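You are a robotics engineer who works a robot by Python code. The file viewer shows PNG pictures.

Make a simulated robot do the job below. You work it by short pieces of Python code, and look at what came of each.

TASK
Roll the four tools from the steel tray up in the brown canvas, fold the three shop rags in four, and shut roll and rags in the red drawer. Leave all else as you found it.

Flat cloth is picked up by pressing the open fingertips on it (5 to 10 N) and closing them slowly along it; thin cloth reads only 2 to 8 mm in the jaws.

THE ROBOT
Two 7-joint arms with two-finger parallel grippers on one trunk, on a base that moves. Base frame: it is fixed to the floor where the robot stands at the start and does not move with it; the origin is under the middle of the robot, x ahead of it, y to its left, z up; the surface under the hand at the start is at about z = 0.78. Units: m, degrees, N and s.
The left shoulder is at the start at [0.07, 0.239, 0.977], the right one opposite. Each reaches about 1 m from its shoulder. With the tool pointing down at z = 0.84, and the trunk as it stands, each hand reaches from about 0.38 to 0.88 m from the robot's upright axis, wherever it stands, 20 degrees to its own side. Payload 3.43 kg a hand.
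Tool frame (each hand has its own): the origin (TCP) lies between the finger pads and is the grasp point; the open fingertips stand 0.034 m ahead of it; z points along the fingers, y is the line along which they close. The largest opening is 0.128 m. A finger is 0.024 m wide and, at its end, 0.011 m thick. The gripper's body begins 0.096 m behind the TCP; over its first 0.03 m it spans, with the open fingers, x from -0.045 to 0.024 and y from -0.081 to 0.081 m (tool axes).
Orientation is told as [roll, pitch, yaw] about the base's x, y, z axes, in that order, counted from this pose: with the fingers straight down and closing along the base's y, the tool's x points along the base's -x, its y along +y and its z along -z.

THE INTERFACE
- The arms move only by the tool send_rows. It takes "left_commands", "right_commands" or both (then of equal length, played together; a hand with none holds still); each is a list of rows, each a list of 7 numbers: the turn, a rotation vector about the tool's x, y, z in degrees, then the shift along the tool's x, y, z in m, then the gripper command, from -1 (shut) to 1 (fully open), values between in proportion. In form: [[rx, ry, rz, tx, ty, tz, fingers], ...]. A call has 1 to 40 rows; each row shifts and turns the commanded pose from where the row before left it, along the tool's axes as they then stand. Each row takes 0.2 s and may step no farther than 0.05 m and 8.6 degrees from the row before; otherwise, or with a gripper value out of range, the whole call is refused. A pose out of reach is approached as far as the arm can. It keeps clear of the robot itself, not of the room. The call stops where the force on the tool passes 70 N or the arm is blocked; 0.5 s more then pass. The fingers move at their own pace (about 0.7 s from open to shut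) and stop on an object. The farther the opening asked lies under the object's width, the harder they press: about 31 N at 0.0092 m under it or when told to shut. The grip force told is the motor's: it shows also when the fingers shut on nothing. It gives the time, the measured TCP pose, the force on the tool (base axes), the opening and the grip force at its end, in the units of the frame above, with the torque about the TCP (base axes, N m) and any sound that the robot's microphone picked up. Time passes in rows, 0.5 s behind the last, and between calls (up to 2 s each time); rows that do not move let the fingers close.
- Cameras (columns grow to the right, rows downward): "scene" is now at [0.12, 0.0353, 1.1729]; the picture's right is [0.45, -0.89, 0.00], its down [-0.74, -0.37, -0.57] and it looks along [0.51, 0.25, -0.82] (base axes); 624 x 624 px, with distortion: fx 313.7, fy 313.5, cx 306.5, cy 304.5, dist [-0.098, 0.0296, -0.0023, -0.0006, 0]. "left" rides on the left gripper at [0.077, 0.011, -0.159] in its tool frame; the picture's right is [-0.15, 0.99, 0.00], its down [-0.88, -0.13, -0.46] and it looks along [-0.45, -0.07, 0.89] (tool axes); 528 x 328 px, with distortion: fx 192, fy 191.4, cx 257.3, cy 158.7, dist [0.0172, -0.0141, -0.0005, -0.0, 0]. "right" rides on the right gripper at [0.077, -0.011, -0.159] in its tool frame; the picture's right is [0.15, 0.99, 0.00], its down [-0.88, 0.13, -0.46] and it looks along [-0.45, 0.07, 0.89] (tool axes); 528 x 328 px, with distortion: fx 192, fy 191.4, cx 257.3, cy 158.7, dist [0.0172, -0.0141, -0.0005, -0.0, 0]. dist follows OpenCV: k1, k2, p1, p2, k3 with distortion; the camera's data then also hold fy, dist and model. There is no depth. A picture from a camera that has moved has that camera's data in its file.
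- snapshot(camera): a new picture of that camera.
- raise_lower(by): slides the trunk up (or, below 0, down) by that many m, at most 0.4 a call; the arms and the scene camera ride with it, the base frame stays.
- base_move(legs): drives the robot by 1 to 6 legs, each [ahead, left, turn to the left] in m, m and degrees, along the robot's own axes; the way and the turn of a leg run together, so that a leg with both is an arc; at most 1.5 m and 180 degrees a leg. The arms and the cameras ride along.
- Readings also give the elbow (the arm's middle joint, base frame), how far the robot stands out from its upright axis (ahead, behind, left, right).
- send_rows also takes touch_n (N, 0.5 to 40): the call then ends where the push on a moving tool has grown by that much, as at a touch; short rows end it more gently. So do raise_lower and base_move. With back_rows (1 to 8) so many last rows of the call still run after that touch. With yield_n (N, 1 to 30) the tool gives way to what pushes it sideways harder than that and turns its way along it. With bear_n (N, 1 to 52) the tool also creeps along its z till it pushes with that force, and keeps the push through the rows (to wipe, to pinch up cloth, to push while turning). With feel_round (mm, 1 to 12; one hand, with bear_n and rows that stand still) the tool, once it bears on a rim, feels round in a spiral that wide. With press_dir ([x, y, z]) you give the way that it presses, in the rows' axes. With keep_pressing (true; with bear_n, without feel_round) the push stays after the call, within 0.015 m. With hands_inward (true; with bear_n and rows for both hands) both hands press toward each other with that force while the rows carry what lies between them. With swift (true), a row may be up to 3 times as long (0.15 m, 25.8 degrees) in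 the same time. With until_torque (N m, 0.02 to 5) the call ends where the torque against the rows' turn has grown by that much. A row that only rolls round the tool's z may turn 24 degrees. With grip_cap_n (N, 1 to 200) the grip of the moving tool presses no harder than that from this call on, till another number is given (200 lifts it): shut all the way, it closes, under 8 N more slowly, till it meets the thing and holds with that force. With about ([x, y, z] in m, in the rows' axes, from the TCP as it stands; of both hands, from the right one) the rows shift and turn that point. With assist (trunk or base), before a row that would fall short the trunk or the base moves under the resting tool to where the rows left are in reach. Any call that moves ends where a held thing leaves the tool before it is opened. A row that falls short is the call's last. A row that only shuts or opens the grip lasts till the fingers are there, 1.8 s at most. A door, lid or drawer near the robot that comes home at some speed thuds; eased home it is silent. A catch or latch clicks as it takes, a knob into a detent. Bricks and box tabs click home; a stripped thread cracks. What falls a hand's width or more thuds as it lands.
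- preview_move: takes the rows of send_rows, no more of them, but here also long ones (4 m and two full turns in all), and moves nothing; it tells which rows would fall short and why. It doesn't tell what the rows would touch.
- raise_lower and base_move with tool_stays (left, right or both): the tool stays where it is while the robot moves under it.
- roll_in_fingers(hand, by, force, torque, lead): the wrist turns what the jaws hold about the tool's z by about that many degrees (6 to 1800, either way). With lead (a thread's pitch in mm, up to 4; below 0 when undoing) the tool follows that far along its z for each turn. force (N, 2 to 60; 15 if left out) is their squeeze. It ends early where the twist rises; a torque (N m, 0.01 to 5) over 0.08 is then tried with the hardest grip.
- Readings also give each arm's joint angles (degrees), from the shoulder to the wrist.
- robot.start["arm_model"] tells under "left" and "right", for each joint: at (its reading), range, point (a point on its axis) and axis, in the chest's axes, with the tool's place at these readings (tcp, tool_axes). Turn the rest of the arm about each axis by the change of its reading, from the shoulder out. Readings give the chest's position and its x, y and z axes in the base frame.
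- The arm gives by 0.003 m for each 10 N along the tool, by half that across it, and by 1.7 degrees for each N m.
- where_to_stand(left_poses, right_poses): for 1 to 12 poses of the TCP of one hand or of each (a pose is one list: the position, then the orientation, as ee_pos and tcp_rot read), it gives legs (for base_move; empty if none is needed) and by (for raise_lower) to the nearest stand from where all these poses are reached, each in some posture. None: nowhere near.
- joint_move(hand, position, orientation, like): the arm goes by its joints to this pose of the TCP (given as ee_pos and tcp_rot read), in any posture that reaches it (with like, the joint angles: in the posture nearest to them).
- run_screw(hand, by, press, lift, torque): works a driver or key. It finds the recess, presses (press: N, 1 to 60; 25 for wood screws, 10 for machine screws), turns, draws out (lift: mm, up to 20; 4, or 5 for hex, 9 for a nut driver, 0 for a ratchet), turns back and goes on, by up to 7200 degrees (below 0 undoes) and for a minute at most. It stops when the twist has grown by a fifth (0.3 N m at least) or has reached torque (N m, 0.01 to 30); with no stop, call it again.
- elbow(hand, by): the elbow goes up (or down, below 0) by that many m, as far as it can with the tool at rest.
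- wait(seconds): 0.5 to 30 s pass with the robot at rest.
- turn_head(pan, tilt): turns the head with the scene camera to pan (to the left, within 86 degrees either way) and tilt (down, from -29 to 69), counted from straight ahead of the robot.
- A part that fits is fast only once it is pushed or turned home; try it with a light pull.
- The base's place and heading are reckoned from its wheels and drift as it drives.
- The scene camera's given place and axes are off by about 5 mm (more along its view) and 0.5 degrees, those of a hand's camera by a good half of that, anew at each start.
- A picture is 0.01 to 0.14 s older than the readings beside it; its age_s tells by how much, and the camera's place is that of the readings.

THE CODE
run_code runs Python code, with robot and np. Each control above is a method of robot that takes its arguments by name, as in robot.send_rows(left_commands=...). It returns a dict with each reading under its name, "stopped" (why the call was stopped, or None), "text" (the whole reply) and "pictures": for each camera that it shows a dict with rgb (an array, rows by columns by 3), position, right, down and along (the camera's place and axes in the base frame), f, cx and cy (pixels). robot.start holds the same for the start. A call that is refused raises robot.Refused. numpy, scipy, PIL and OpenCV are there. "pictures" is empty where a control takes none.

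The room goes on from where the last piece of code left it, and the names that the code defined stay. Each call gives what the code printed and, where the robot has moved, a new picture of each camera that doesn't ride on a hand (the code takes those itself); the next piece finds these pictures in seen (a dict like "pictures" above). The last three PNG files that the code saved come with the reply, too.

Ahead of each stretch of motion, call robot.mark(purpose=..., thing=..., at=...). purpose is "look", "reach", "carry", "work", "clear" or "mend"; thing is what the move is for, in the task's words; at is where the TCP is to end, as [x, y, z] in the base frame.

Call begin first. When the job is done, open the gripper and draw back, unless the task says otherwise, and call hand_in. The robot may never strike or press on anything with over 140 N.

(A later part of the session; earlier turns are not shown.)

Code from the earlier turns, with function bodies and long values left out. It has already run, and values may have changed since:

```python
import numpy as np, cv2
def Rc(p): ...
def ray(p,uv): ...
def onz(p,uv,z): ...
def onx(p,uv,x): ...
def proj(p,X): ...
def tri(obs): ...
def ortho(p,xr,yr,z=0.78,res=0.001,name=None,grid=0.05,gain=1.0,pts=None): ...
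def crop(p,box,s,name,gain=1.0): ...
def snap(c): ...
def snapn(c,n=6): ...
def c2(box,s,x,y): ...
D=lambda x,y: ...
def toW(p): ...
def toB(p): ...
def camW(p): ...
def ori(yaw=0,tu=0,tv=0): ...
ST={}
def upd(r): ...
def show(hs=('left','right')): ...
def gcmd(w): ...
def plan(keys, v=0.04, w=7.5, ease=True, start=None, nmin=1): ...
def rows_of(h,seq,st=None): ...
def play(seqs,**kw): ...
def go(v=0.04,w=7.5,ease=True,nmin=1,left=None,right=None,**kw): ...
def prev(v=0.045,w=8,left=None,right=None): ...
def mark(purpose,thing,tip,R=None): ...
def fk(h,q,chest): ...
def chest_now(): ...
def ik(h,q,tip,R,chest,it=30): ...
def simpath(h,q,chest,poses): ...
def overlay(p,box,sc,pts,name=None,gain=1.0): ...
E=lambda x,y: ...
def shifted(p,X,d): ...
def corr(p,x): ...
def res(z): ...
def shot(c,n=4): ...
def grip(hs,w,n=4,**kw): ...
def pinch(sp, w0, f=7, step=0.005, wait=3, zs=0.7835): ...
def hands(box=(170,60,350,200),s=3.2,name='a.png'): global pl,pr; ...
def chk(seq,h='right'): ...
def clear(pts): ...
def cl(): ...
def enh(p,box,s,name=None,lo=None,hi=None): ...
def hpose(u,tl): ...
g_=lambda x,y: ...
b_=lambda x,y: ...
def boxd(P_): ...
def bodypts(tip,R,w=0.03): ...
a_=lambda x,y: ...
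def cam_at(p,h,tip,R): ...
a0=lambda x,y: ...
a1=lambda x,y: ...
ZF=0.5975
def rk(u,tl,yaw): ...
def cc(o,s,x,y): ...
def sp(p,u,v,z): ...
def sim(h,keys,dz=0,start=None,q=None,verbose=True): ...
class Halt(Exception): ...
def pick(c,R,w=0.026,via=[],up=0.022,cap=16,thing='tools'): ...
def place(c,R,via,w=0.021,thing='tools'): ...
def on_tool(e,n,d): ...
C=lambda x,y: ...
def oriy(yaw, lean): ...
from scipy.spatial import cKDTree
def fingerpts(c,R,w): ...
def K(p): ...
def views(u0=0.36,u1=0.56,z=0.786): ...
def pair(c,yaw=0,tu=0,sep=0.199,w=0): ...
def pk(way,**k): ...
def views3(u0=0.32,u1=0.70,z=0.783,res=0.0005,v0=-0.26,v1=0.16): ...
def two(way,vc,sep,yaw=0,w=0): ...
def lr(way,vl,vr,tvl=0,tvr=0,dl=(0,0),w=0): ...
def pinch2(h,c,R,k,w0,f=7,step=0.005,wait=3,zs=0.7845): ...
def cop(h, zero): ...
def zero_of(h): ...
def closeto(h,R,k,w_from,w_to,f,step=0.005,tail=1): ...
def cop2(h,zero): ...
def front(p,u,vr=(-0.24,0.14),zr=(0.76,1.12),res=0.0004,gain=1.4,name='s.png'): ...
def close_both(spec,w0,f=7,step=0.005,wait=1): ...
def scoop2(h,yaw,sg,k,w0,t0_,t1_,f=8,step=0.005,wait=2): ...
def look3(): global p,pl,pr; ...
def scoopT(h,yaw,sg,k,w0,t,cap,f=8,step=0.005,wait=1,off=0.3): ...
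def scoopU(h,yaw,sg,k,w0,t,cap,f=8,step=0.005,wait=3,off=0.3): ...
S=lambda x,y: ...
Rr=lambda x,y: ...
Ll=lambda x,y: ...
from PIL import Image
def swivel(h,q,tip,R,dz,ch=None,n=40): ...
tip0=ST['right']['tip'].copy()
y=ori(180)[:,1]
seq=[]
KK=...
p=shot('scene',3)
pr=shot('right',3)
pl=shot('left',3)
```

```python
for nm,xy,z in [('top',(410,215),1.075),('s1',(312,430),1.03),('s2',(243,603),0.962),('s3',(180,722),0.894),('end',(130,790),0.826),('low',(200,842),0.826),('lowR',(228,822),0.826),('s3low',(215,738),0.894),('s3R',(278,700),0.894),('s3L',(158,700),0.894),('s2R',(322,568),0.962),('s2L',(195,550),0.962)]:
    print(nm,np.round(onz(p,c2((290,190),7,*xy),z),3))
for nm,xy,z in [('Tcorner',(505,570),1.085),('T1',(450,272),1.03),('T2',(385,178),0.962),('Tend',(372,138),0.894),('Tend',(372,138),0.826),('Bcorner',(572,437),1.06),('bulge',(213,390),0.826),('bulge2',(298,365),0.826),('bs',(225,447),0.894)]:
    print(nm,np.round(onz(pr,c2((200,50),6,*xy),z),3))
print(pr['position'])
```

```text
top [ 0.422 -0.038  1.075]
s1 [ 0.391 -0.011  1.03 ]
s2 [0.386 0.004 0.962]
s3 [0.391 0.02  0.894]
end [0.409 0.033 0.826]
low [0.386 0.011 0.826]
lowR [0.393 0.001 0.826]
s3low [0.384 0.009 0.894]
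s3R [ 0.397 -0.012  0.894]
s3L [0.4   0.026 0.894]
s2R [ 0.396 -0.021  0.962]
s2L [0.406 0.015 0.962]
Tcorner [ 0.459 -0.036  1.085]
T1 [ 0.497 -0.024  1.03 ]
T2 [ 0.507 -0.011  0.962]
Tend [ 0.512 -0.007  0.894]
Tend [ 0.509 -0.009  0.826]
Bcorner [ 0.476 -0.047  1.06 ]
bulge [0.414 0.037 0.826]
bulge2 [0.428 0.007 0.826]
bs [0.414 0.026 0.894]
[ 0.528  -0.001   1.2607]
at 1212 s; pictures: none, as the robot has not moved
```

```python
R=ori(180)
KK=[([0.30,0.05,1.075],R,0),([0.195,0.072,1.055],R,0),([0.148,0.074,0.98],R,0),([0.123,0.066,0.885],R,0)]
sim('right',KK); prev(right=KK)
for k in KK: print(boxd(bodypts(np.array(k[0]),R,0.01)))
```

```text
right [0.3   0.05  1.075] clear 0.119 err 0.000 [ 91.  22. -80. 128.  97. -98. -73.] [ 0.37 -0.28  1.29]
right [0.195 0.072 1.055] clear 0.158 err 0.000 [ 90.  12. -81. 141.  97. -95. -51.] [ 0.38 -0.21  1.29]
right [0.148 0.074 0.98 ] clear 0.194 err 0.024 [ 83.   7. -92. 143.  84. -95. -41.] [ 0.38 -0.17  1.23]
right [0.123 0.066 0.885] clear 0.203 err 0.027 [  72.    7. -106.  143.   65.  -94.  -40.] [ 0.36 -0.17  1.14]
11 rows: right hand would fall short: row 8, 9, 10, 11 (row 8: joint 4 at its end (1 is at the shoulder); short by 0.022 m and 0.0 degrees; the last pose is in reach with the trunk moved by 0.05 m; with assist the robot looks for a place from which the rows are in reach)
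[0.33, 0.428, 0.365, 0.594, 0.383]
[0.318, 0.36, 0.345, 0.565, 0.372]
[0.263, 0.273, 0.27, 0.521, 0.34]
[0.2, 0.175, 0.175, 0.48, 0.317]
at 1212 s; pictures: scene
```

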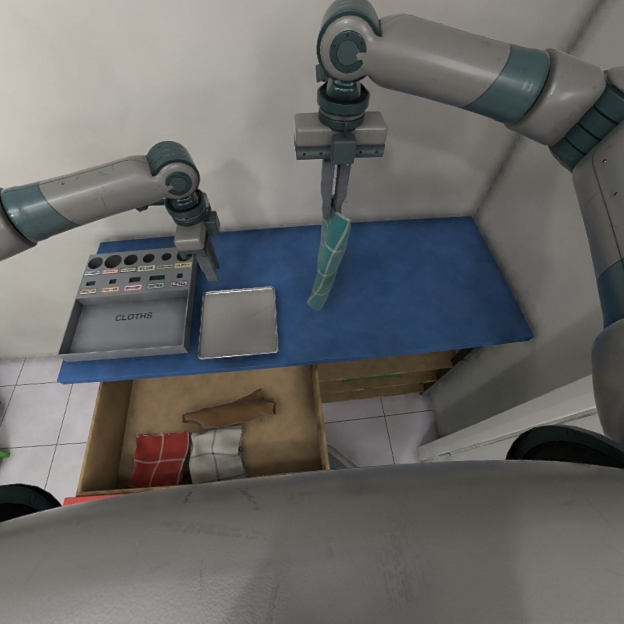

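```python
E=0.075; U=0.123
path=[(-0.012,0.26),(0.012,0.235),(0.085,0.173),(0.15,0.118),(0.135,0.115),(0.096,0.089),(0.063,0.053),(0.046,0.029),(0.038,0.0185),(0.0,0.02)]
K2=KK+[([U,E+s,ZF+h],R,0) for s,h in path]
for dz in (0.10,0.13):
    print(dz); sim('right',K2,dz=dz,start=(ST['right']['tip'],R,0))
for k in K2[4:]: print(boxd(bodypts(np.array(k[0]),R,0.022)))
```

```text
0.1
right [0.3   0.05  1.075] clear 0.117 err 0.000 [ 80.  22. -86. 128.  83. -96. -74.] [ 0.36 -0.28  1.32]
right [0.195 0.072 1.055] clear 0.154 err 0.000 [ 77.  13. -90. 140.  79. -98. -53.] [ 0.37 -0.21  1.28]
right [0.148 0.074 0.98 ] clear 0.187 err 0.000 [  68.   10. -101.  142.   65.  -98.  -48.] [ 0.35 -0.2   1.21]
right [0.123 0.066 0.885] clear 0.180 err 0.000 [  59.   12. -112.  136.   49.  -94.  -51.] [ 0.31 -0.21  1.15]
right [0.123 0.063 0.858] clear 0.174 err 0.000 [  57.   14. -114.  133.   46.  -92.  -53.] [ 0.31 -0.22  1.14]
right [0.123 0.087 0.832] clear 0.180 err 0.000 [  55.   11. -115.  128.   44.  -90.  -55.] [ 0.3  -0.2   1.13]
right [0.123 0.16  0.77 ] clear 0.195 err 0.000 [  50.    2. -116.  111.   43.  -85.  -59.] [ 0.28 -0.14  1.1 ]
right [0.123 0.225 0.716] clear 0.212 err 0.000 [  45.   -6. -116.   94.   43.  -79.  -64.] [ 0.25 -0.08  1.07]
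right [0.123 0.21  0.712] clear 0.212 err 0.000 [  45.   -4. -117.   96.   42.  -78.  -63.] [ 0.25 -0.09  1.07]
right [0.123 0.171 0.686] clear 0.212 err 0.000 [  45.    0. -119.   97.   39.  -75.  -64.] [ 0.25 -0.12  1.07]
right [0.123 0.138 0.651] clear 0.212 err 0.000 [  43.    4. -121.   95.   36.  -71.  -65.] [ 0.24 -0.15  1.06]
right [0.123 0.121 0.626] clear 0.207 err 0.000 [  42.    5. -122.   92.   35.  -67.  -66.] [ 0.23 -0.16  1.05]
right [0.123 0.113 0.616] clear 0.204 err 0.000 [  41.    6. -123.   91.   34.  -66.  -66.] [ 0.23 -0.17  1.05]
right [0.123 0.075 0.618] clear 0.176 err 0.000 [  41.   11. -123.   95.   32.  -66.  -66.] [ 0.23 -0.2   1.05]
0.13
right [0.3   0.05  1.075] clear 0.116 err 0.000 [ 77.  22. -88. 128.  79. -95. -75.] [ 0.36 -0.28  1.32]
right [0.195 0.072 1.055] clear 0.153 err 0.000 [ 73.  14. -93. 139.  74. -98. -55.] [ 0.36 -0.22  1.28]
right [0.148 0.074 0.98 ] clear 0.183 err 0.000 [  64.   12. -103.  139.   60.  -98.  -51.] [ 0.34 -0.21  1.22]
right [0.123 0.066 0.885] clear 0.172 err 0.000 [  56.   14. -113.  133.   45.  -93.  -55.] [ 0.3  -0.22  1.16]
right [0.123 0.063 0.858] clear 0.166 err 0.000 [  54.   15. -115.  129.   42.  -90.  -57.] [ 0.29 -0.23  1.15]
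right [0.123 0.087 0.832] clear 0.173 err 0.000 [  52.   12. -115.  124.   41.  -88.  -58.] [ 0.28 -0.21  1.14]
right [0.123 0.16  0.77 ] clear 0.189 err 0.000 [  47.    3. -116.  107.   41.  -82.  -62.] [ 0.26 -0.14  1.11]
right [0.123 0.225 0.716] clear 0.212 err 0.000 [  42.   -6. -116.   89.   41.  -76.  -67.] [ 0.23 -0.08  1.09]
right [0.123 0.21  0.712] clear 0.212 err 0.000 [  42.   -4. -116.   91.   40.  -76.  -67.] [ 0.23 -0.09  1.09]
right [0.123 0.171 0.686] clear 0.212 err 0.000 [  42.    0. -118.   92.   37.  -73.  -67.] [ 0.23 -0.13  1.08]
right [0.123 0.138 0.651] clear 0.212 err 0.000 [  40.    4. -120.   89.   35.  -68.  -68.] [ 0.22 -0.15  1.07]
right [0.123 0.121 0.626] clear 0.209 err 0.000 [  39.    5. -121.   86.   34.  -64.  -69.] [ 0.21 -0.16  1.07]
right [0.123 0.113 0.616] clear 0.205 err 0.000 [  38.    5. -122.   85.   33.  -63.  -70.] [ 0.21 -0.16  1.06]
right [0.123 0.075 0.618] clear 0.179 err 0.000 [  39.   10. -123.   89.   31.  -62.  -69.] [ 0.21 -0.2   1.07]
[0.182, 0.15, 0.148, 0.468, 0.303]
[0.168, 0.128, 0.124, 0.434, 0.276]
[0.145, 0.081, 0.111, 0.341, 0.202]
[0.119, 0.065, 0.148, 0.258, 0.131]
[0.117, 0.065, 0.135, 0.271, 0.138]
[0.093, 0.065, 0.09, 0.301, 0.156]
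[0.064, 0.04, 0.041, 0.327, 0.179]
[0.05, 0.032, 0.012, 0.342, 0.194]
[0.046, 0.032, 0.001, 0.35, 0.201]
[0.047, 0.032, 0.003, 0.388, 0.235]
at 1212 s; pictures: none, as the robot has not moved
```

```python
mark('carry','teal shop rag',[0.123,0.066,0.885],R)
r=robot.raise_lower(by=0.11,tool_stays='right'); upd(r); show(['left','right']); cl()
prev(right=KK)
```

```text
t 1214.0 stopped None
left tip [0.466  0.2468 1.0085] rpy [  0.   -0.3 -90. ] F [0.2 0.  0. ] w 0.0239 gf 0.1 q [74.2, 34.9, -85.2, 104.0, 76.3, -88.5, -21.8] el [0.31 0.55 1.3 ]
right tip [ 0.449  -0.0101  1.0671] rpy [ -0.6   0.  180. ] F [ 0.1 -0.3  0.4] w 0.0084 gf 27.1 q [80.4, 29.9, -85.5, 107.4, 81.8, -91.6, -102.7] el [ 0.34 -0.33  1.33]
clear now 0.111 stands out [0.67, 0.3, 0.53, 0.49] chest [-0.1113  0.0882  1.3935]
11 rows: every row is in reach
at 1214 s; pictures: scene
```

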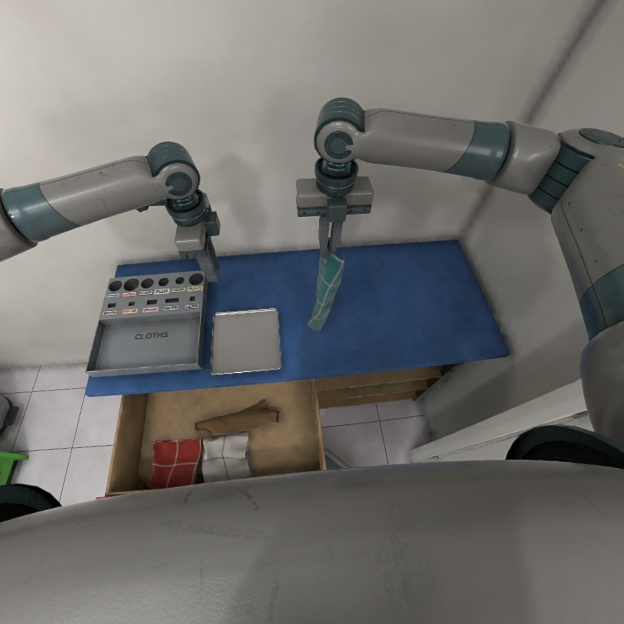

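```python
go(right=KK,v=0.024); show(['right']); cl()
p=shot('scene',1); pr=shot('right',1)
Image.fromarray(np.clip(pr['rgb']*1.6,0,255).astype(np.uint8)).crop((100,20,420,230)).resize((1120,735),Image.BICUBIC).save('a.png')
ortho(pr,(0.02,0.28),(0.0,0.36),z=ZF,res=0.0004,grid=0.02,gain=1.7,name='b.png')
```

```text
t 1218.8 stopped None
right tip [0.1231 0.0653 0.8858] rpy [  0.1   0.  180. ] F [0.2 0.2 1. ] w 0.0084 gf 27.1 q [58.1, 12.9, -112.8, 135.5, 47.5, -93.6, -51.9] el [ 0.31 -0.21  1.16]
  > right joints allow a turn about the tool's z of: [250.0, -160.0]
clear now 0.178 stands out [0.65, 0.3, 0.53, 0.39] chest [-0.1122  0.0888  1.3935]
at 1219 s; pictures: scene, a.png, b.png
```

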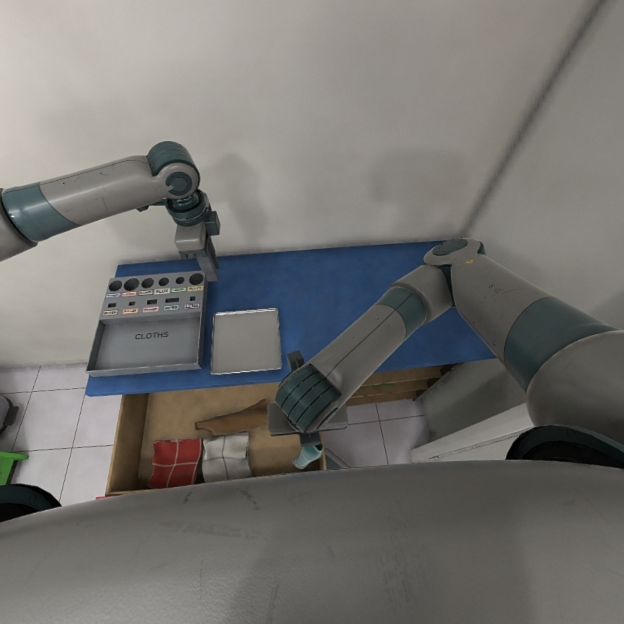

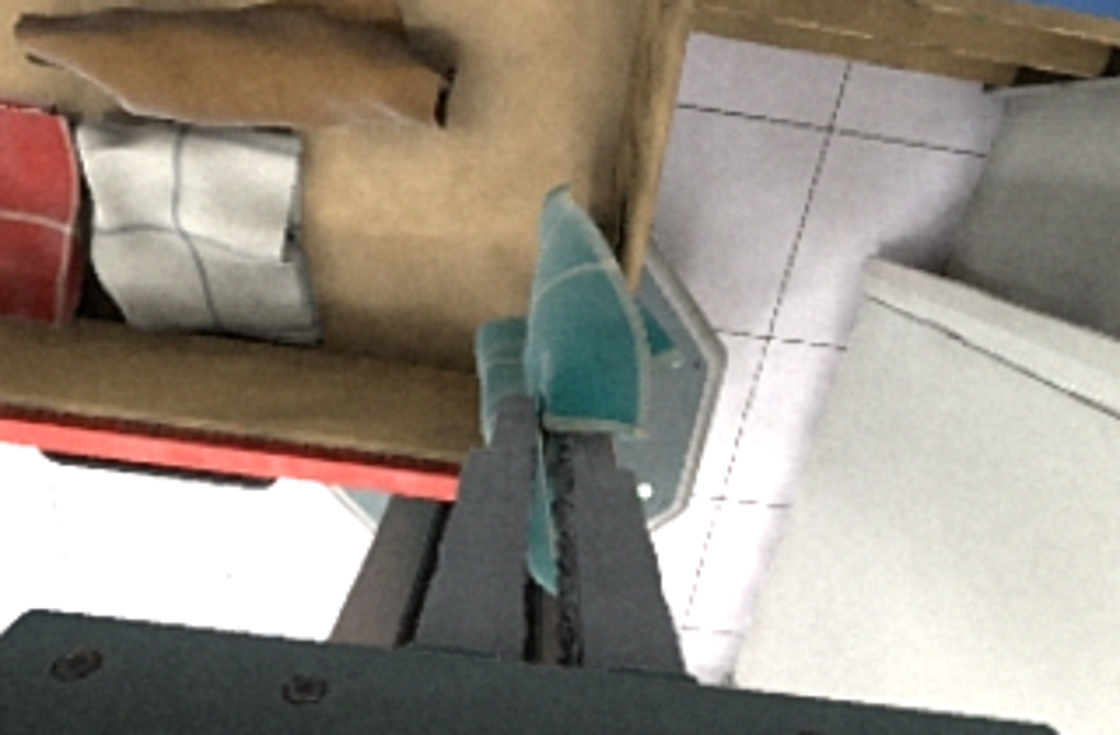

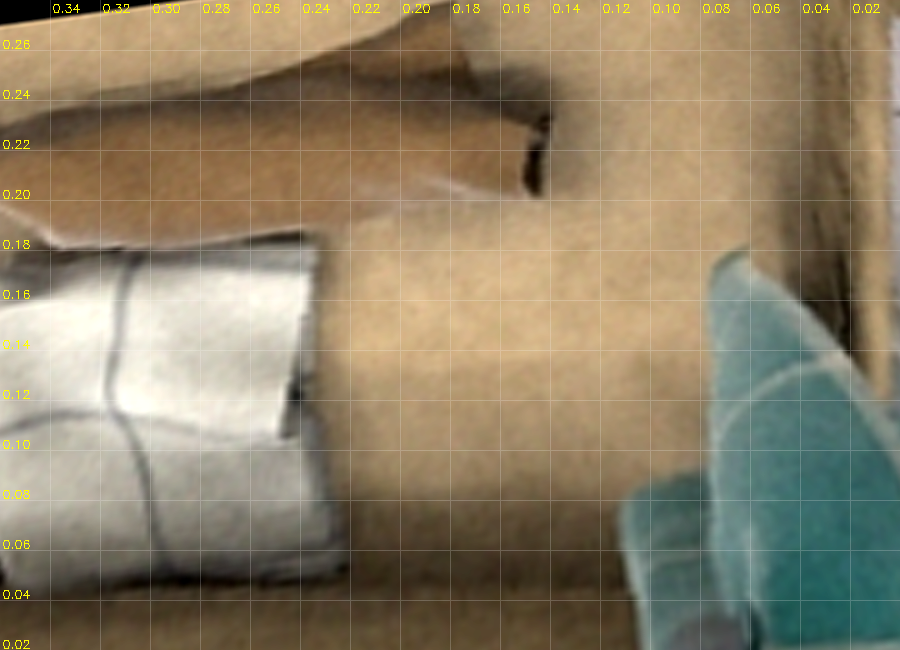

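```python
U=0.124; E=0.075
KK=[([U,E+s,ZF+h],R,0) for s,h in [(-0.012,0.26),(0.012,0.235),(0.085,0.173),(0.15,0.118)]]
mark('work','teal shop rag',KK[-1][0],R)
go(right=KK,v=0.018); show(['right'])
p=shot('scene',3); pr=shot('right',3)
Image.fromarray(np.clip(pr['rgb']*1.6,0,255).astype(np.uint8)).crop((180,20,480,230)).resize((1200,840),Image.BICUBIC).save('a.png')
a=ortho(pr,(0.02,0.24),(0.02,0.26),z=ZF+0.003,res=0.0004,grid=0.02,gain=1.7); b=ortho(p,(0.02,0.24),(0.02,0.26),z=ZF+0.003,res=0.0004,grid=0.02,gain=1.9)
Image.fromarray(np.hstack([a,b])).save('b.png')
```

```text
t 1223.0 stopped None
right tip [0.123  0.2248 0.7147] rpy [  0.1  -0.1 180. ] F [ 0.6 -0.2  0.8] w 0.0084 gf 26.7 q [44.5, -5.7, -116.6, 92.9, 42.3, -77.8, -64.4] el [ 0.24 -0.08  1.08]
  > right joints allow a turn about the tool's z of: [210.0, -120.0]
at 1223 s; pictures: scene, a.png, b.png
```

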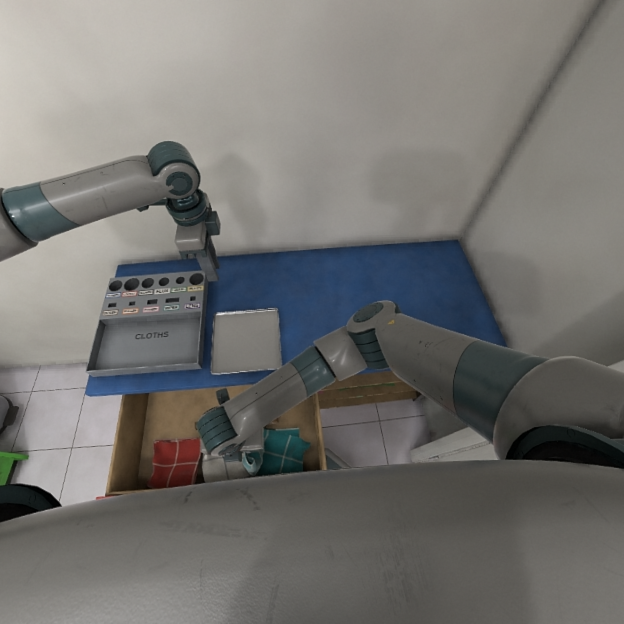

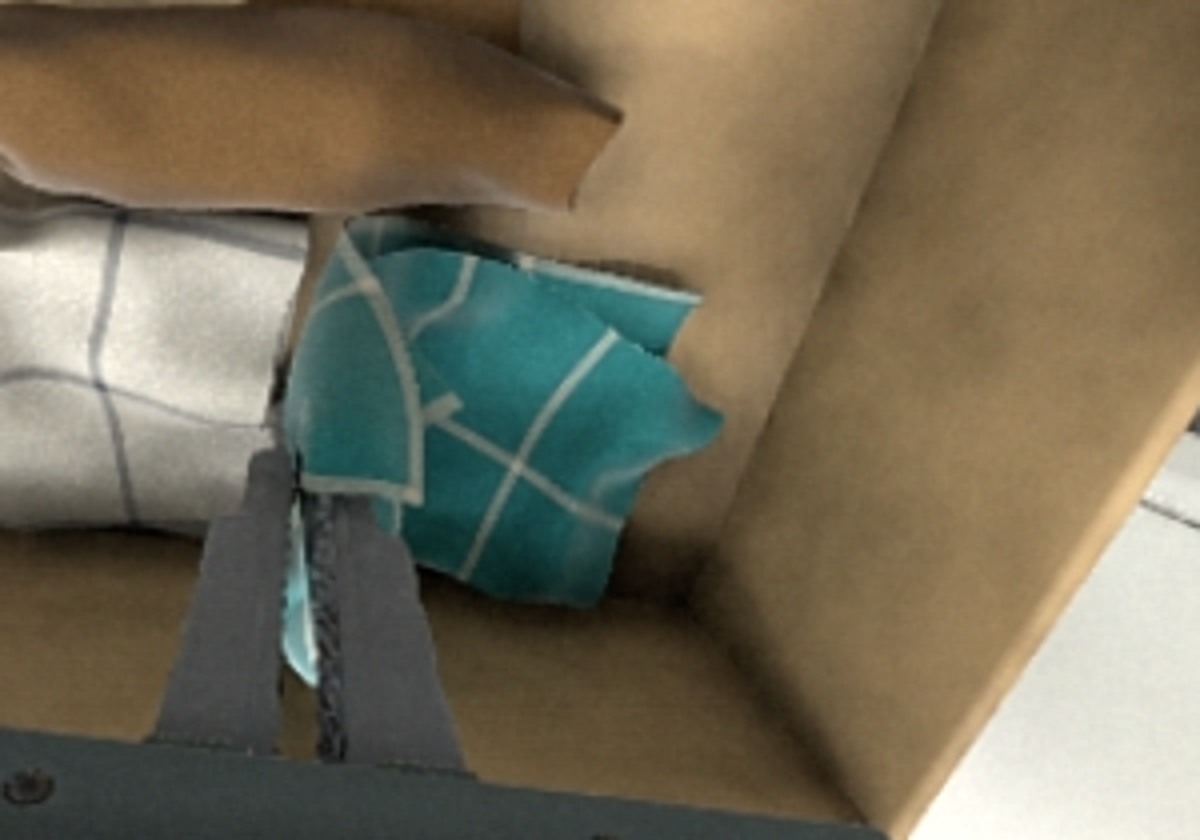

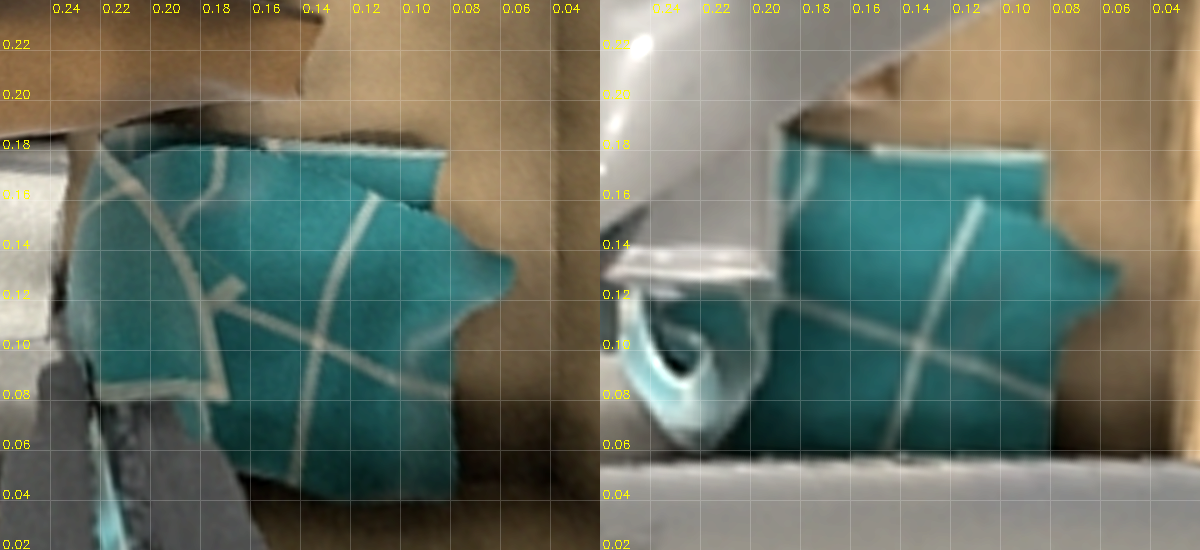

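```python
U0=0.118; E=0.212
K1=[([0.128,0.165,0.775],ori(180),0),([0.135,0.12,0.85],ori(180),0),([0.148,0.13,0.91],ori(165),0),([0.15,0.17,0.915],ori(90),0),([0.135,0.21,0.905],ori(20),0),([U0,E+0.016,0.885],ori(0),0)]
K2=[([U0,E-s,ZF+h],ori(0,0,tv),0) for s,h,tv in [(-0.016,0.26,0),(0.008,0.235,0),(0.08,0.173,3),(0.136,0.124,8)]]
K3=[([U0,E-s,ZF+h],ori(0,0,tv),0) for s,h,tv in [(0.13,0.115,6),(0.096,0.089,4),(0.063,0.053,4),(0.046,0.029,5),(0.038,0.0185,6),(0,0.022,6)]]
q,_=sim('right',K1+K2+K3)
for k in K1+K2+K3: print(np.round(k[0],3),boxd(bodypts(np.array(k[0]),k[1],0.01)))
prev(right=K1+K2+K3)
KL=[([0.30,0.28,0.93],ori(-90,0,-5),0.01),([0.17,0.24,0.80],ori(-90,-3,-12),0.0),([0.155,0.19,0.603],ori(-90,-3,-14),0),([0.118,0.185,0.603],ori(-90,-10,-14),0)]
sim('left',KL); prev(left=KL)
B=bodypts(np.array(K2[-1][0]),K2[-1][1],0.01)
for k in KL:
    A=bodypts(np.array(k[0]),k[1],0.0); print(boxd(A),round(cKDTree(B).query(A)[0].min(),3))
```

```text
right [0.128 0.165 0.775] clear 0.214 err 0.000 [  50.    2. -115.  109.   43.  -84.  -60.] [ 0.27 -0.13  1.11]
right [0.135 0.12  0.85 ] clear 0.203 err 0.000 [  56.    7. -112.  124.   48.  -90.  -56.] [ 0.3  -0.17  1.14]
right [0.148 0.13  0.91 ] clear 0.204 err 0.000 [  57.    6. -103.  128.   54.  -98.  -42.] [ 0.31 -0.16  1.15]
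right [0.15  0.17  0.915] clear 0.208 err 0.000 [  41.    3.  -88.  123.   46. -114.   20.] [ 0.24 -0.14  1.07]
right [0.135 0.21  0.905] clear 0.214 err 0.000 [  38.   -3.  -89.  118.   43. -114.   90.] [ 0.22 -0.1   1.06]
right [0.118 0.228 0.885] clear 0.214 err 0.000 [  34.   -5.  -89.  114.   38. -114.  107.] [ 0.19 -0.08  1.04]
right [0.118 0.228 0.858] clear 0.214 err 0.000 [  33.   -4.  -91.  111.   36. -110.  106.] [ 0.19 -0.09  1.04]
right [0.118 0.204 0.832] clear 0.214 err 0.000 [  32.    0.  -93.  112.   34. -107.  105.] [ 0.18 -0.12  1.03]
right [0.118 0.132 0.77 ] clear 0.152 err 0.000 [ 30.  13. -96. 115.  28. -94. 101.] [ 0.17 -0.22  1.03]
right [0.118 0.076 0.722] clear 0.070 err 0.000 [ 28.  24. -98. 114.  24. -79.  97.] [ 0.14 -0.3   1.03]
right [0.118 0.082 0.712] clear 0.086 err 0.000 [ 28.  22. -98. 112.  24. -81.  97.] [ 0.14 -0.28  1.03]
right [0.118 0.116 0.686] clear 0.108 err 0.000 [ 27.  16. -98. 104.  24. -81.  97.] [ 0.14 -0.23  1.02]
right [0.118 0.149 0.651] clear 0.149 err 0.000 [ 25.  11. -98.  94.  23. -76.  95.] [ 0.13 -0.2   1.01]
right [0.118 0.166 0.626] clear 0.186 err 0.000 [ 24.   8. -99.  88.  23. -72.  94.] [ 0.13 -0.18  1.  ]
right [0.118 0.174 0.616] clear 0.193 err 0.000 [ 24.   7. -99.  85.  23. -69.  94.] [ 0.12 -0.17  1.  ]
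right [0.118 0.212 0.62 ] clear 0.211 err 0.000 [ 24.   2. -98.  81.  23. -70.  93.] [ 0.12 -0.14  1.  ]
[0.128 0.165 0.775] [0.141, 0.088, 0.123, 0.338, 0.2]
[0.135 0.12  0.85 ] [0.168, 0.149, 0.152, 0.416, 0.26]
[0.148 0.13  0.91 ] [0.199, 0.206, 0.211, 0.435, 0.266]
[0.15  0.17  0.915] [0.199, 0.209, 0.239, 0.416, 0.244]
[0.135 0.21  0.905] [0.202, 0.196, 0.244, 0.363, 0.237]
[0.118 0.228 0.885] [0.204, 0.174, 0.242, 0.34, 0.228]
[0.118 0.228 0.858] [0.186, 0.148, 0.223, 0.326, 0.218]
[0.118 0.204 0.832] [0.172, 0.126, 0.188, 0.338, 0.216]
[0.118 0.132 0.77 ] [0.15, 0.076, 0.091, 0.374, 0.217]
[0.118 0.076 0.722] [0.129, 0.06, 0.013, 0.422, 0.251]
[0.118 0.082 0.712] [0.127, 0.06, 0.017, 0.409, 0.241]
[0.118 0.116 0.686] [0.119, 0.06, 0.051, 0.364, 0.212]
[0.118 0.149 0.651] [0.115, 0.051, 0.038, 0.326, 0.192]
[0.118 0.166 0.626] [0.114, 0.041, 0.038, 0.309, 0.185]
[0.118 0.174 0.616] [0.111, 0.03, 0.043, 0.303, 0.182]
[0.118 0.212 0.62 ] [0.112, 0.033, 0.081, 0.265, 0.167]
37 rows: every row is in reach
left [0.3  0.28 0.93] clear 0.218 err 0.000 [ 61.  49. -90. 129.  62. -80.  -9.] [0.22 0.63 1.24]
left [0.17 0.24 0.8 ] clear 0.377 err 0.000 [ 41.  47. -98. 128.  40. -67.  -3.] [0.15 0.62 1.15]
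left [0.155 0.19  0.603] clear 0.478 err 0.000 [  29.   32. -100.   93.   33.  -46.   -8.] [0.13 0.53 1.06]
left [0.118 0.185 0.603] clear 0.493 err 0.000 [  30.   31. -103.   93.   41.  -47.  -12.] [0.14 0.52 1.06]
14 rows: left hand would fall short: row 7, 8, 9, 10, 11, 12, 13, 14 (row 7: the arm would meet the other arm; short by 0.008 m and 0.0 degrees; the last pose is in reach with the trunk moved by -0.75 m; with assist the robot looks for a place from which the rows are in reach)
[0.184, 0.312, 0.323, 0.331, 0.146] 0.187
[0.1, 0.13, 0.219, 0.257, 0.122] 0.095
[0.032, 0.035, 0.141, 0.199, 0.103] 0.061
[0.047, 0.014, 0.135, 0.203, 0.12] 0.057
at 1223 s; pictures: scene
```

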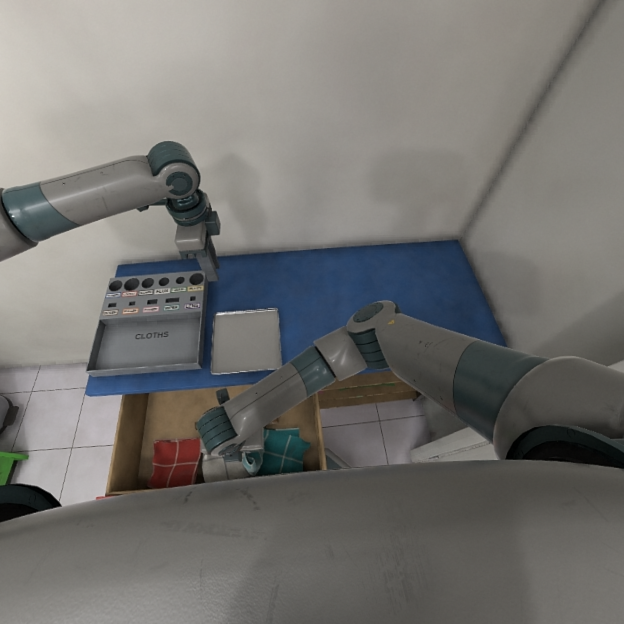

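```python
mark('mend','teal shop rag',K1[-1][0],ori(0))
go(right=K1,v=0.022,w=7); show(['right']); cl()
p=shot('scene',1); pr=shot('right',1)
Image.fromarray(np.clip(pr['rgb']*1.6,0,255).astype(np.uint8)).crop((100,20,420,230)).resize((1120,735),Image.BICUBIC).save('a.png')
ortho(pr,(0.02,0.28),(0.0,0.36),z=ZF+0.04,res=0.0004,grid=0.02,gain=1.7,name='b.png')
```

```text
t 1230.9 stopped None
right tip [0.1186 0.2279 0.8848] rpy [-0.1 -0.1  0. ] F [0.9 0.  0.3] w 0.003 gf 11.0 q [49.4, -6.3, -102.3, 114.7, 50.0, -100.9, 121.9] el [ 0.27 -0.07  1.11]
  > right joints allow a turn about the tool's z of: [60.0, -310.0]
clear now 0.214 stands out [0.65, 0.3, 0.53, 0.3] chest [-0.1123  0.0899  1.3939]
at 1231 s; pictures: scene, a.png, b.png
```

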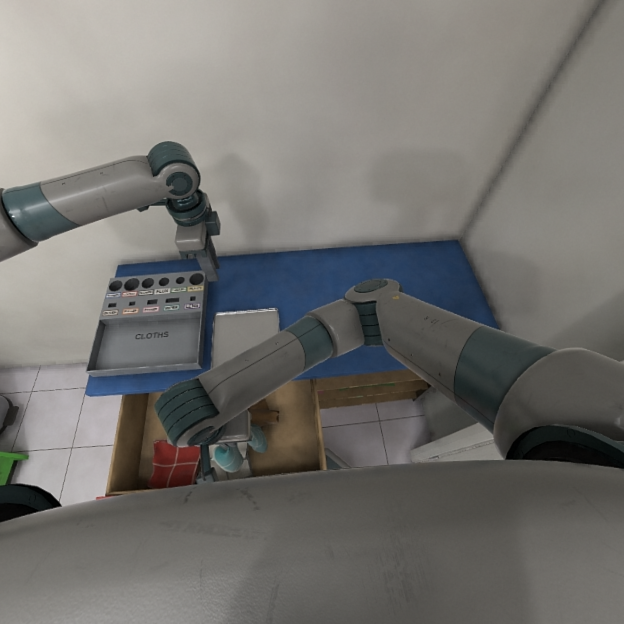

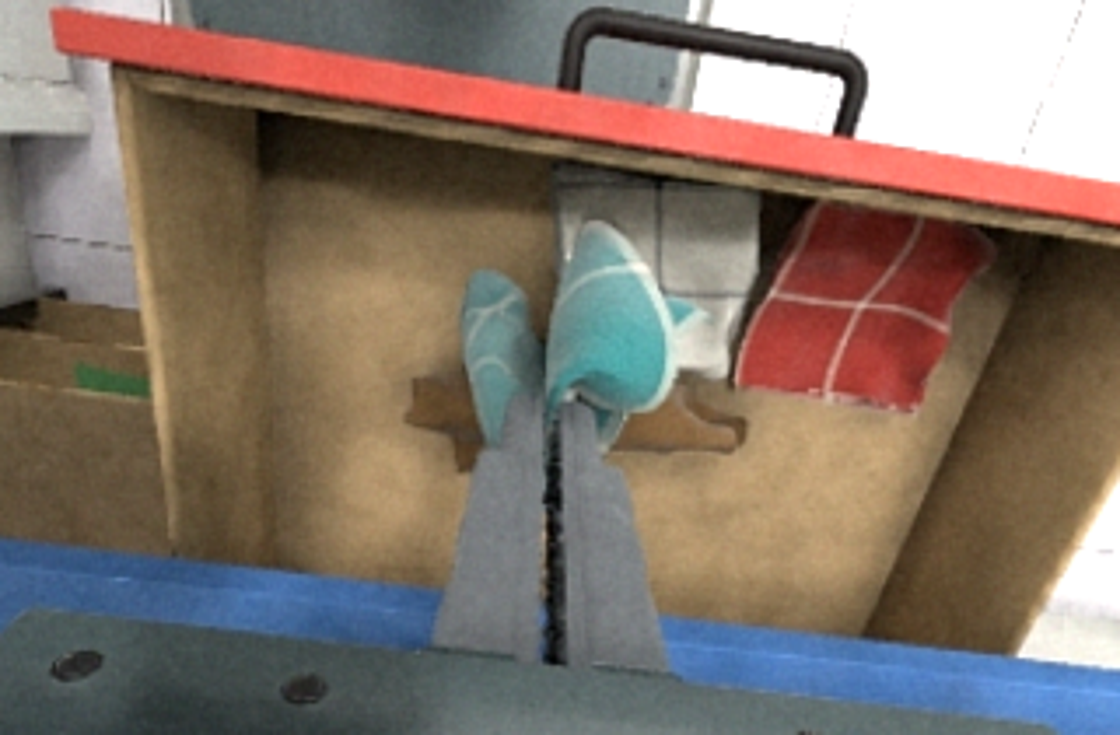

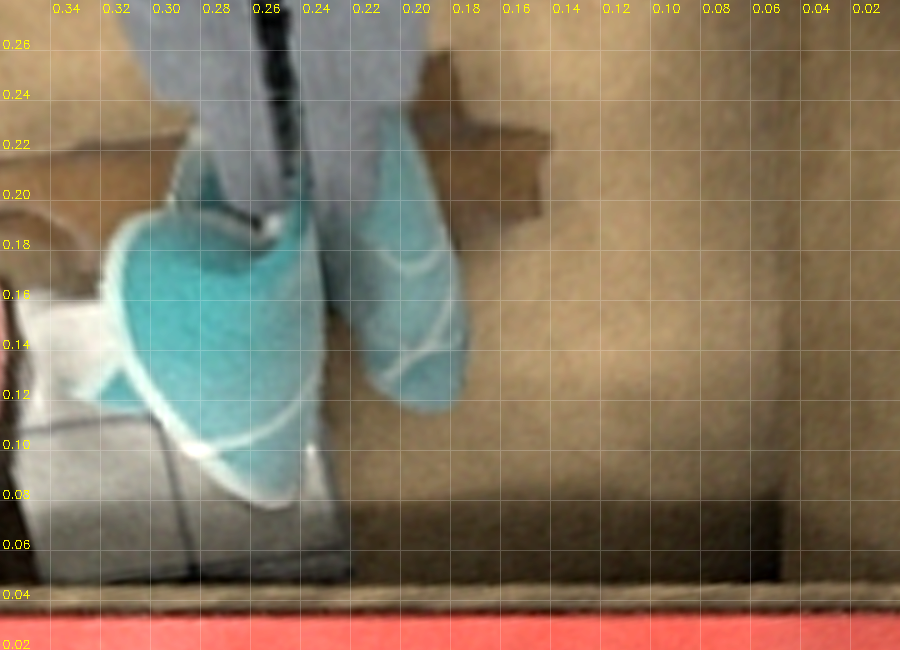

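```python
print(ST['r']['text'][:1500])
p=shot('scene',3); pr=shot('right',3); pl=shot('left',3)
crop(pr,(205,60,335,180),7,'a.png',1.3)
crop(p,(180,390,300,490),8,'s.png',1.6)
Image.fromarray(np.clip(pl['rgb']*1.5,0,255).astype(np.uint8)).resize((1056,656),Image.BICUBIC).save('b.png')
```

```text
time_s: 1230.9
left_ee_pos: [0.4975, 0.1762, 1.043]
left_tcp_rot: [0.0, -0.3, -98.5]
left_contact_force: [0.2, 0.4, 0.1]
left_torque: [-0.07, 0.02, -0.04]
left_grip_width: 0.0239
left_grip_force: 0.1
left_joint angles: [74.2, 34.8, -85.2, 103.8, 76.3, -88.5, -21.9]
left_elbow: [0.384, 0.497, 1.296]
right_ee_pos: [0.1509, 0.2079, 0.9188]
right_tcp_rot: [-0.1, -0.1, -8.5]
right_contact_force: [0.9, -0.1, 0.3]
right_torque: [0.02, 0.16, -0.03]
right_grip_width: 0.003
right_grip_force: 11.0
right_joint angles: [49.4, -6.3, -102.3, 114.7, 50.0, -100.9, 121.9]
right_elbow: [0.256, -0.11, 1.114]
right joints allow a turn about the tool's z of: [60.0, -310.0]
trunk travel left (down, up): [-0.874, 0.066]
robot x, y, heading: [-0.101, 0.1029, -8.3]
stands out: [0.65, 0.3, 0.53, 0.3]
chest position: [-0.0978, 0.1055, 1.3939]
chest axes: [[0.9899, -0.1418, -0.0037], [0.1418, 0.9899, -0.0014], [0.0039, 0.0008, 1.0]]
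head pan, tilt: [-5.9, 58.1]
at 1233 s; pictures: a.png, s.png, b.png
```

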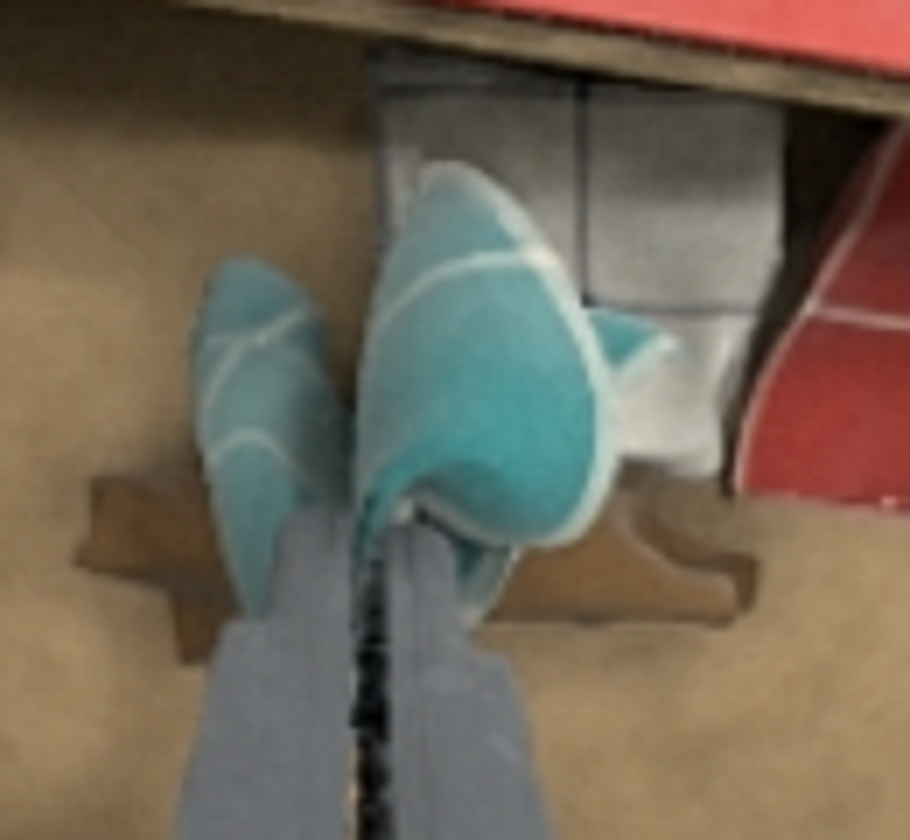

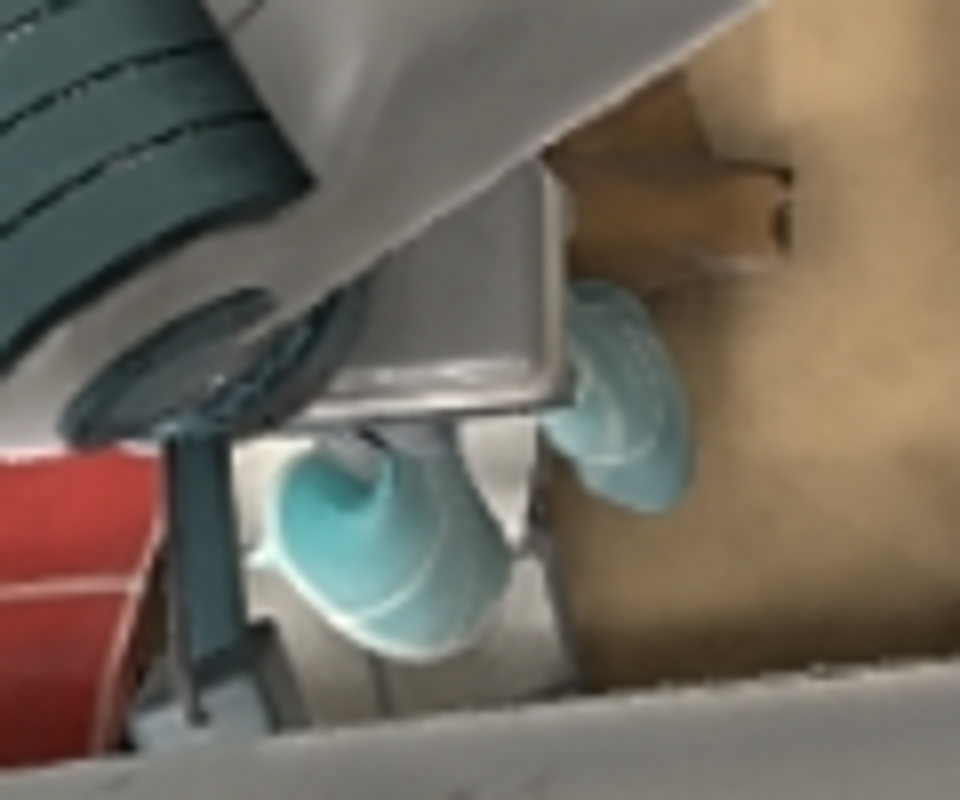

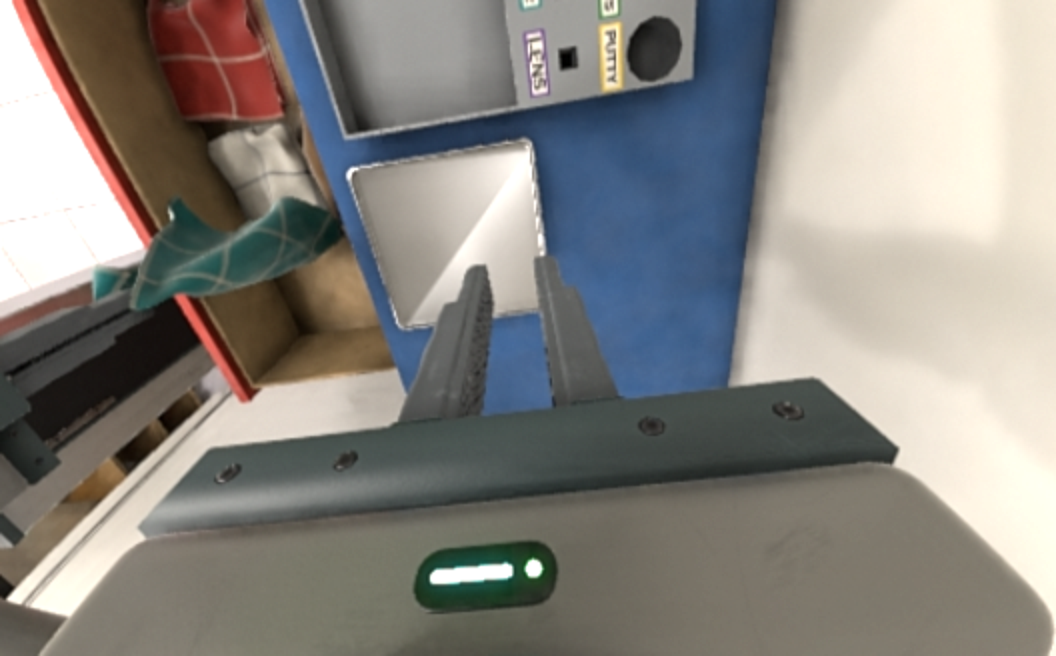

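```python
KK=[([0.13,0.20,1.0],ori(5),0),([0.19,0.12,1.115],ori(30),0),([0.35,0.03,1.135],ori(65),0),([0.50,-0.02,1.13],ori(90),0)]
sim('right',KK); prev(right=KK)
A=bodypts(ST['left']['tip'],ST['left']['R'],0.025)
for k in KK: print(round(cKDTree(A).query(bodypts(np.array(k[0]),k[1],0.0))[0].min(),3))
```

```text
right [0.13 0.2  1.  ] clear 0.214 err 0.000 [  57.   -7.  -91.  126.   64. -111.  124.] [ 0.31 -0.07  1.16]
right [0.19  0.12  1.115] clear 0.214 err 0.000 [  70.    3.  -76.  136.   85. -113.   99.] [ 0.36 -0.14  1.26]
right [0.35  0.03  1.135] clear 0.141 err 0.000 [  74.   23.  -69.  122.   85. -110.   31.] [ 0.35 -0.29  1.3 ]
right [ 0.5  -0.02  1.13] clear 0.127 err 0.000 [  77.   26.  -70.   97.   80. -105.  -22.] [ 0.35 -0.31  1.32]
15 rows: right hand would fall short: row 3 (row 3: the arm would meet the robot's body; short by 0.033 m and 2.0 degrees; another posture of the arm reaches the last pose; with assist the robot looks for a place from which the rows are in reach)
0.203
0.172
0.143
0.169
at 1233 s; pictures: scene
```

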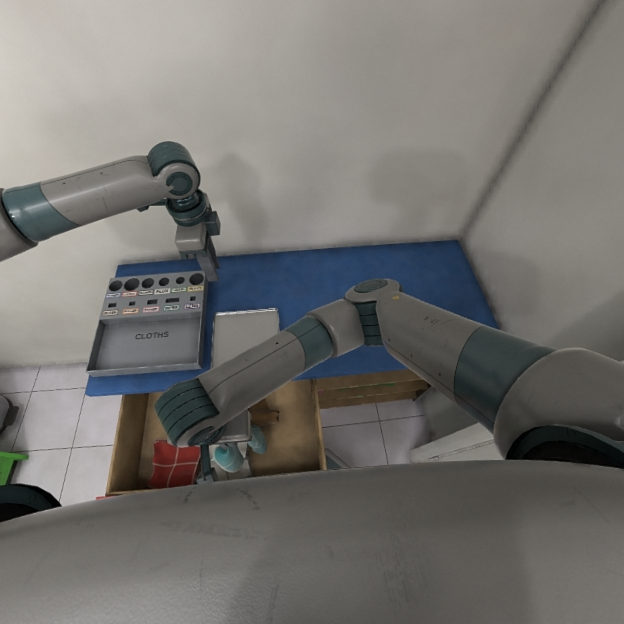

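```python
KK=[([0.15,0.20,0.96],ori(20),0),([0.18,0.15,1.05],ori(50),0),([0.23,0.08,1.115],ori(70),0),([0.36,0.01,1.135],ori(85),0),([0.50,-0.02,1.13],ori(90),0)]
sim('right',KK); prev(right=KK)
```

```text
right [0.15 0.2  0.96] clear 0.214 err 0.000 [  60.   -4.  -97.  122.   62. -102.  106.] [ 0.32 -0.09  1.18]
right [0.18 0.15 1.05] clear 0.214 err 0.000 [  72.    2.  -90.  132.   76. -102.   79.] [ 0.36 -0.13  1.26]
right [0.23  0.08  1.115] clear 0.183 err 0.000 [  80.   14.  -82.  136.   87. -101.   51.] [ 0.37 -0.22  1.32]
right [0.36  0.01  1.135] clear 0.121 err 0.000 [  82.   28.  -79.  122.   88. -100.    8.] [ 0.35 -0.32  1.35]
right [ 0.5  -0.02  1.13] clear 0.117 err 0.000 [ 83.  28. -79.  97.  85. -98. -21.] [ 0.35 -0.32  1.35]
16 rows: every row is in reach
at 1233 s; pictures: scene
```

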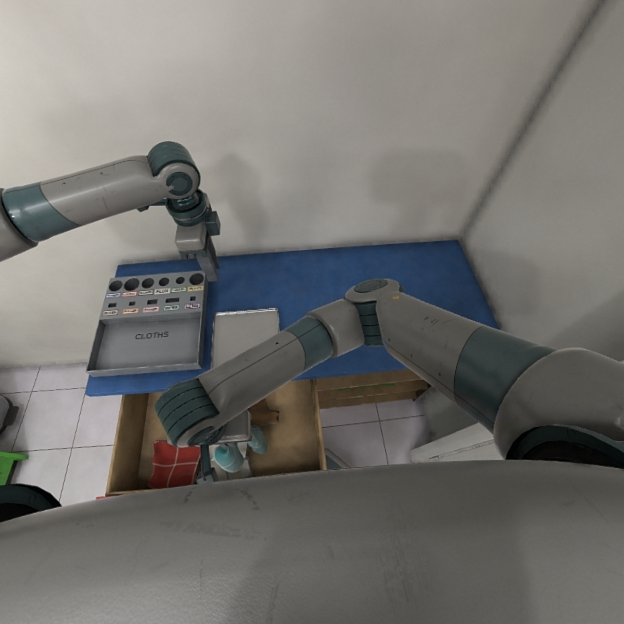

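```python
mark('mend','teal shop rag',KK[-1][0],ori(90))
go(right=KK,v=0.025,w=6); show(['right']); cl()
p=shot('scene',1); front(p,0.50,vr=(-0.2,0.2),zr=(0.76,1.18),res=0.0005)
pr=shot('right',1); pl=shot('left',1)
Image.fromarray(np.hstack([overlay(pl,(160,80,400,260),2.6,None,gain=1.6),overlay(pr,(140,20,380,200),2.6,None,gain=1.6)])).save('a.png')
```

```text
t 1238.5 stopped None
right tip [ 0.4999 -0.0203  1.1298] rpy [-0.1  0.2 90.1] F [ 0.1 -0.4  0.7] w 0.003 gf 11.2 q [85.5, 28.2, -82.1, 98.2, 86.5, -96.3, -20.3] el [ 0.35 -0.32  1.37]
  > right joints allow a turn about the tool's z of: [190.0, -150.0]
clear now 0.121 stands out [0.68, 0.3, 0.53, 0.49] chest [-0.111   0.0884  1.3936]
at 1239 s; pictures: scene, s.png, a.png
```

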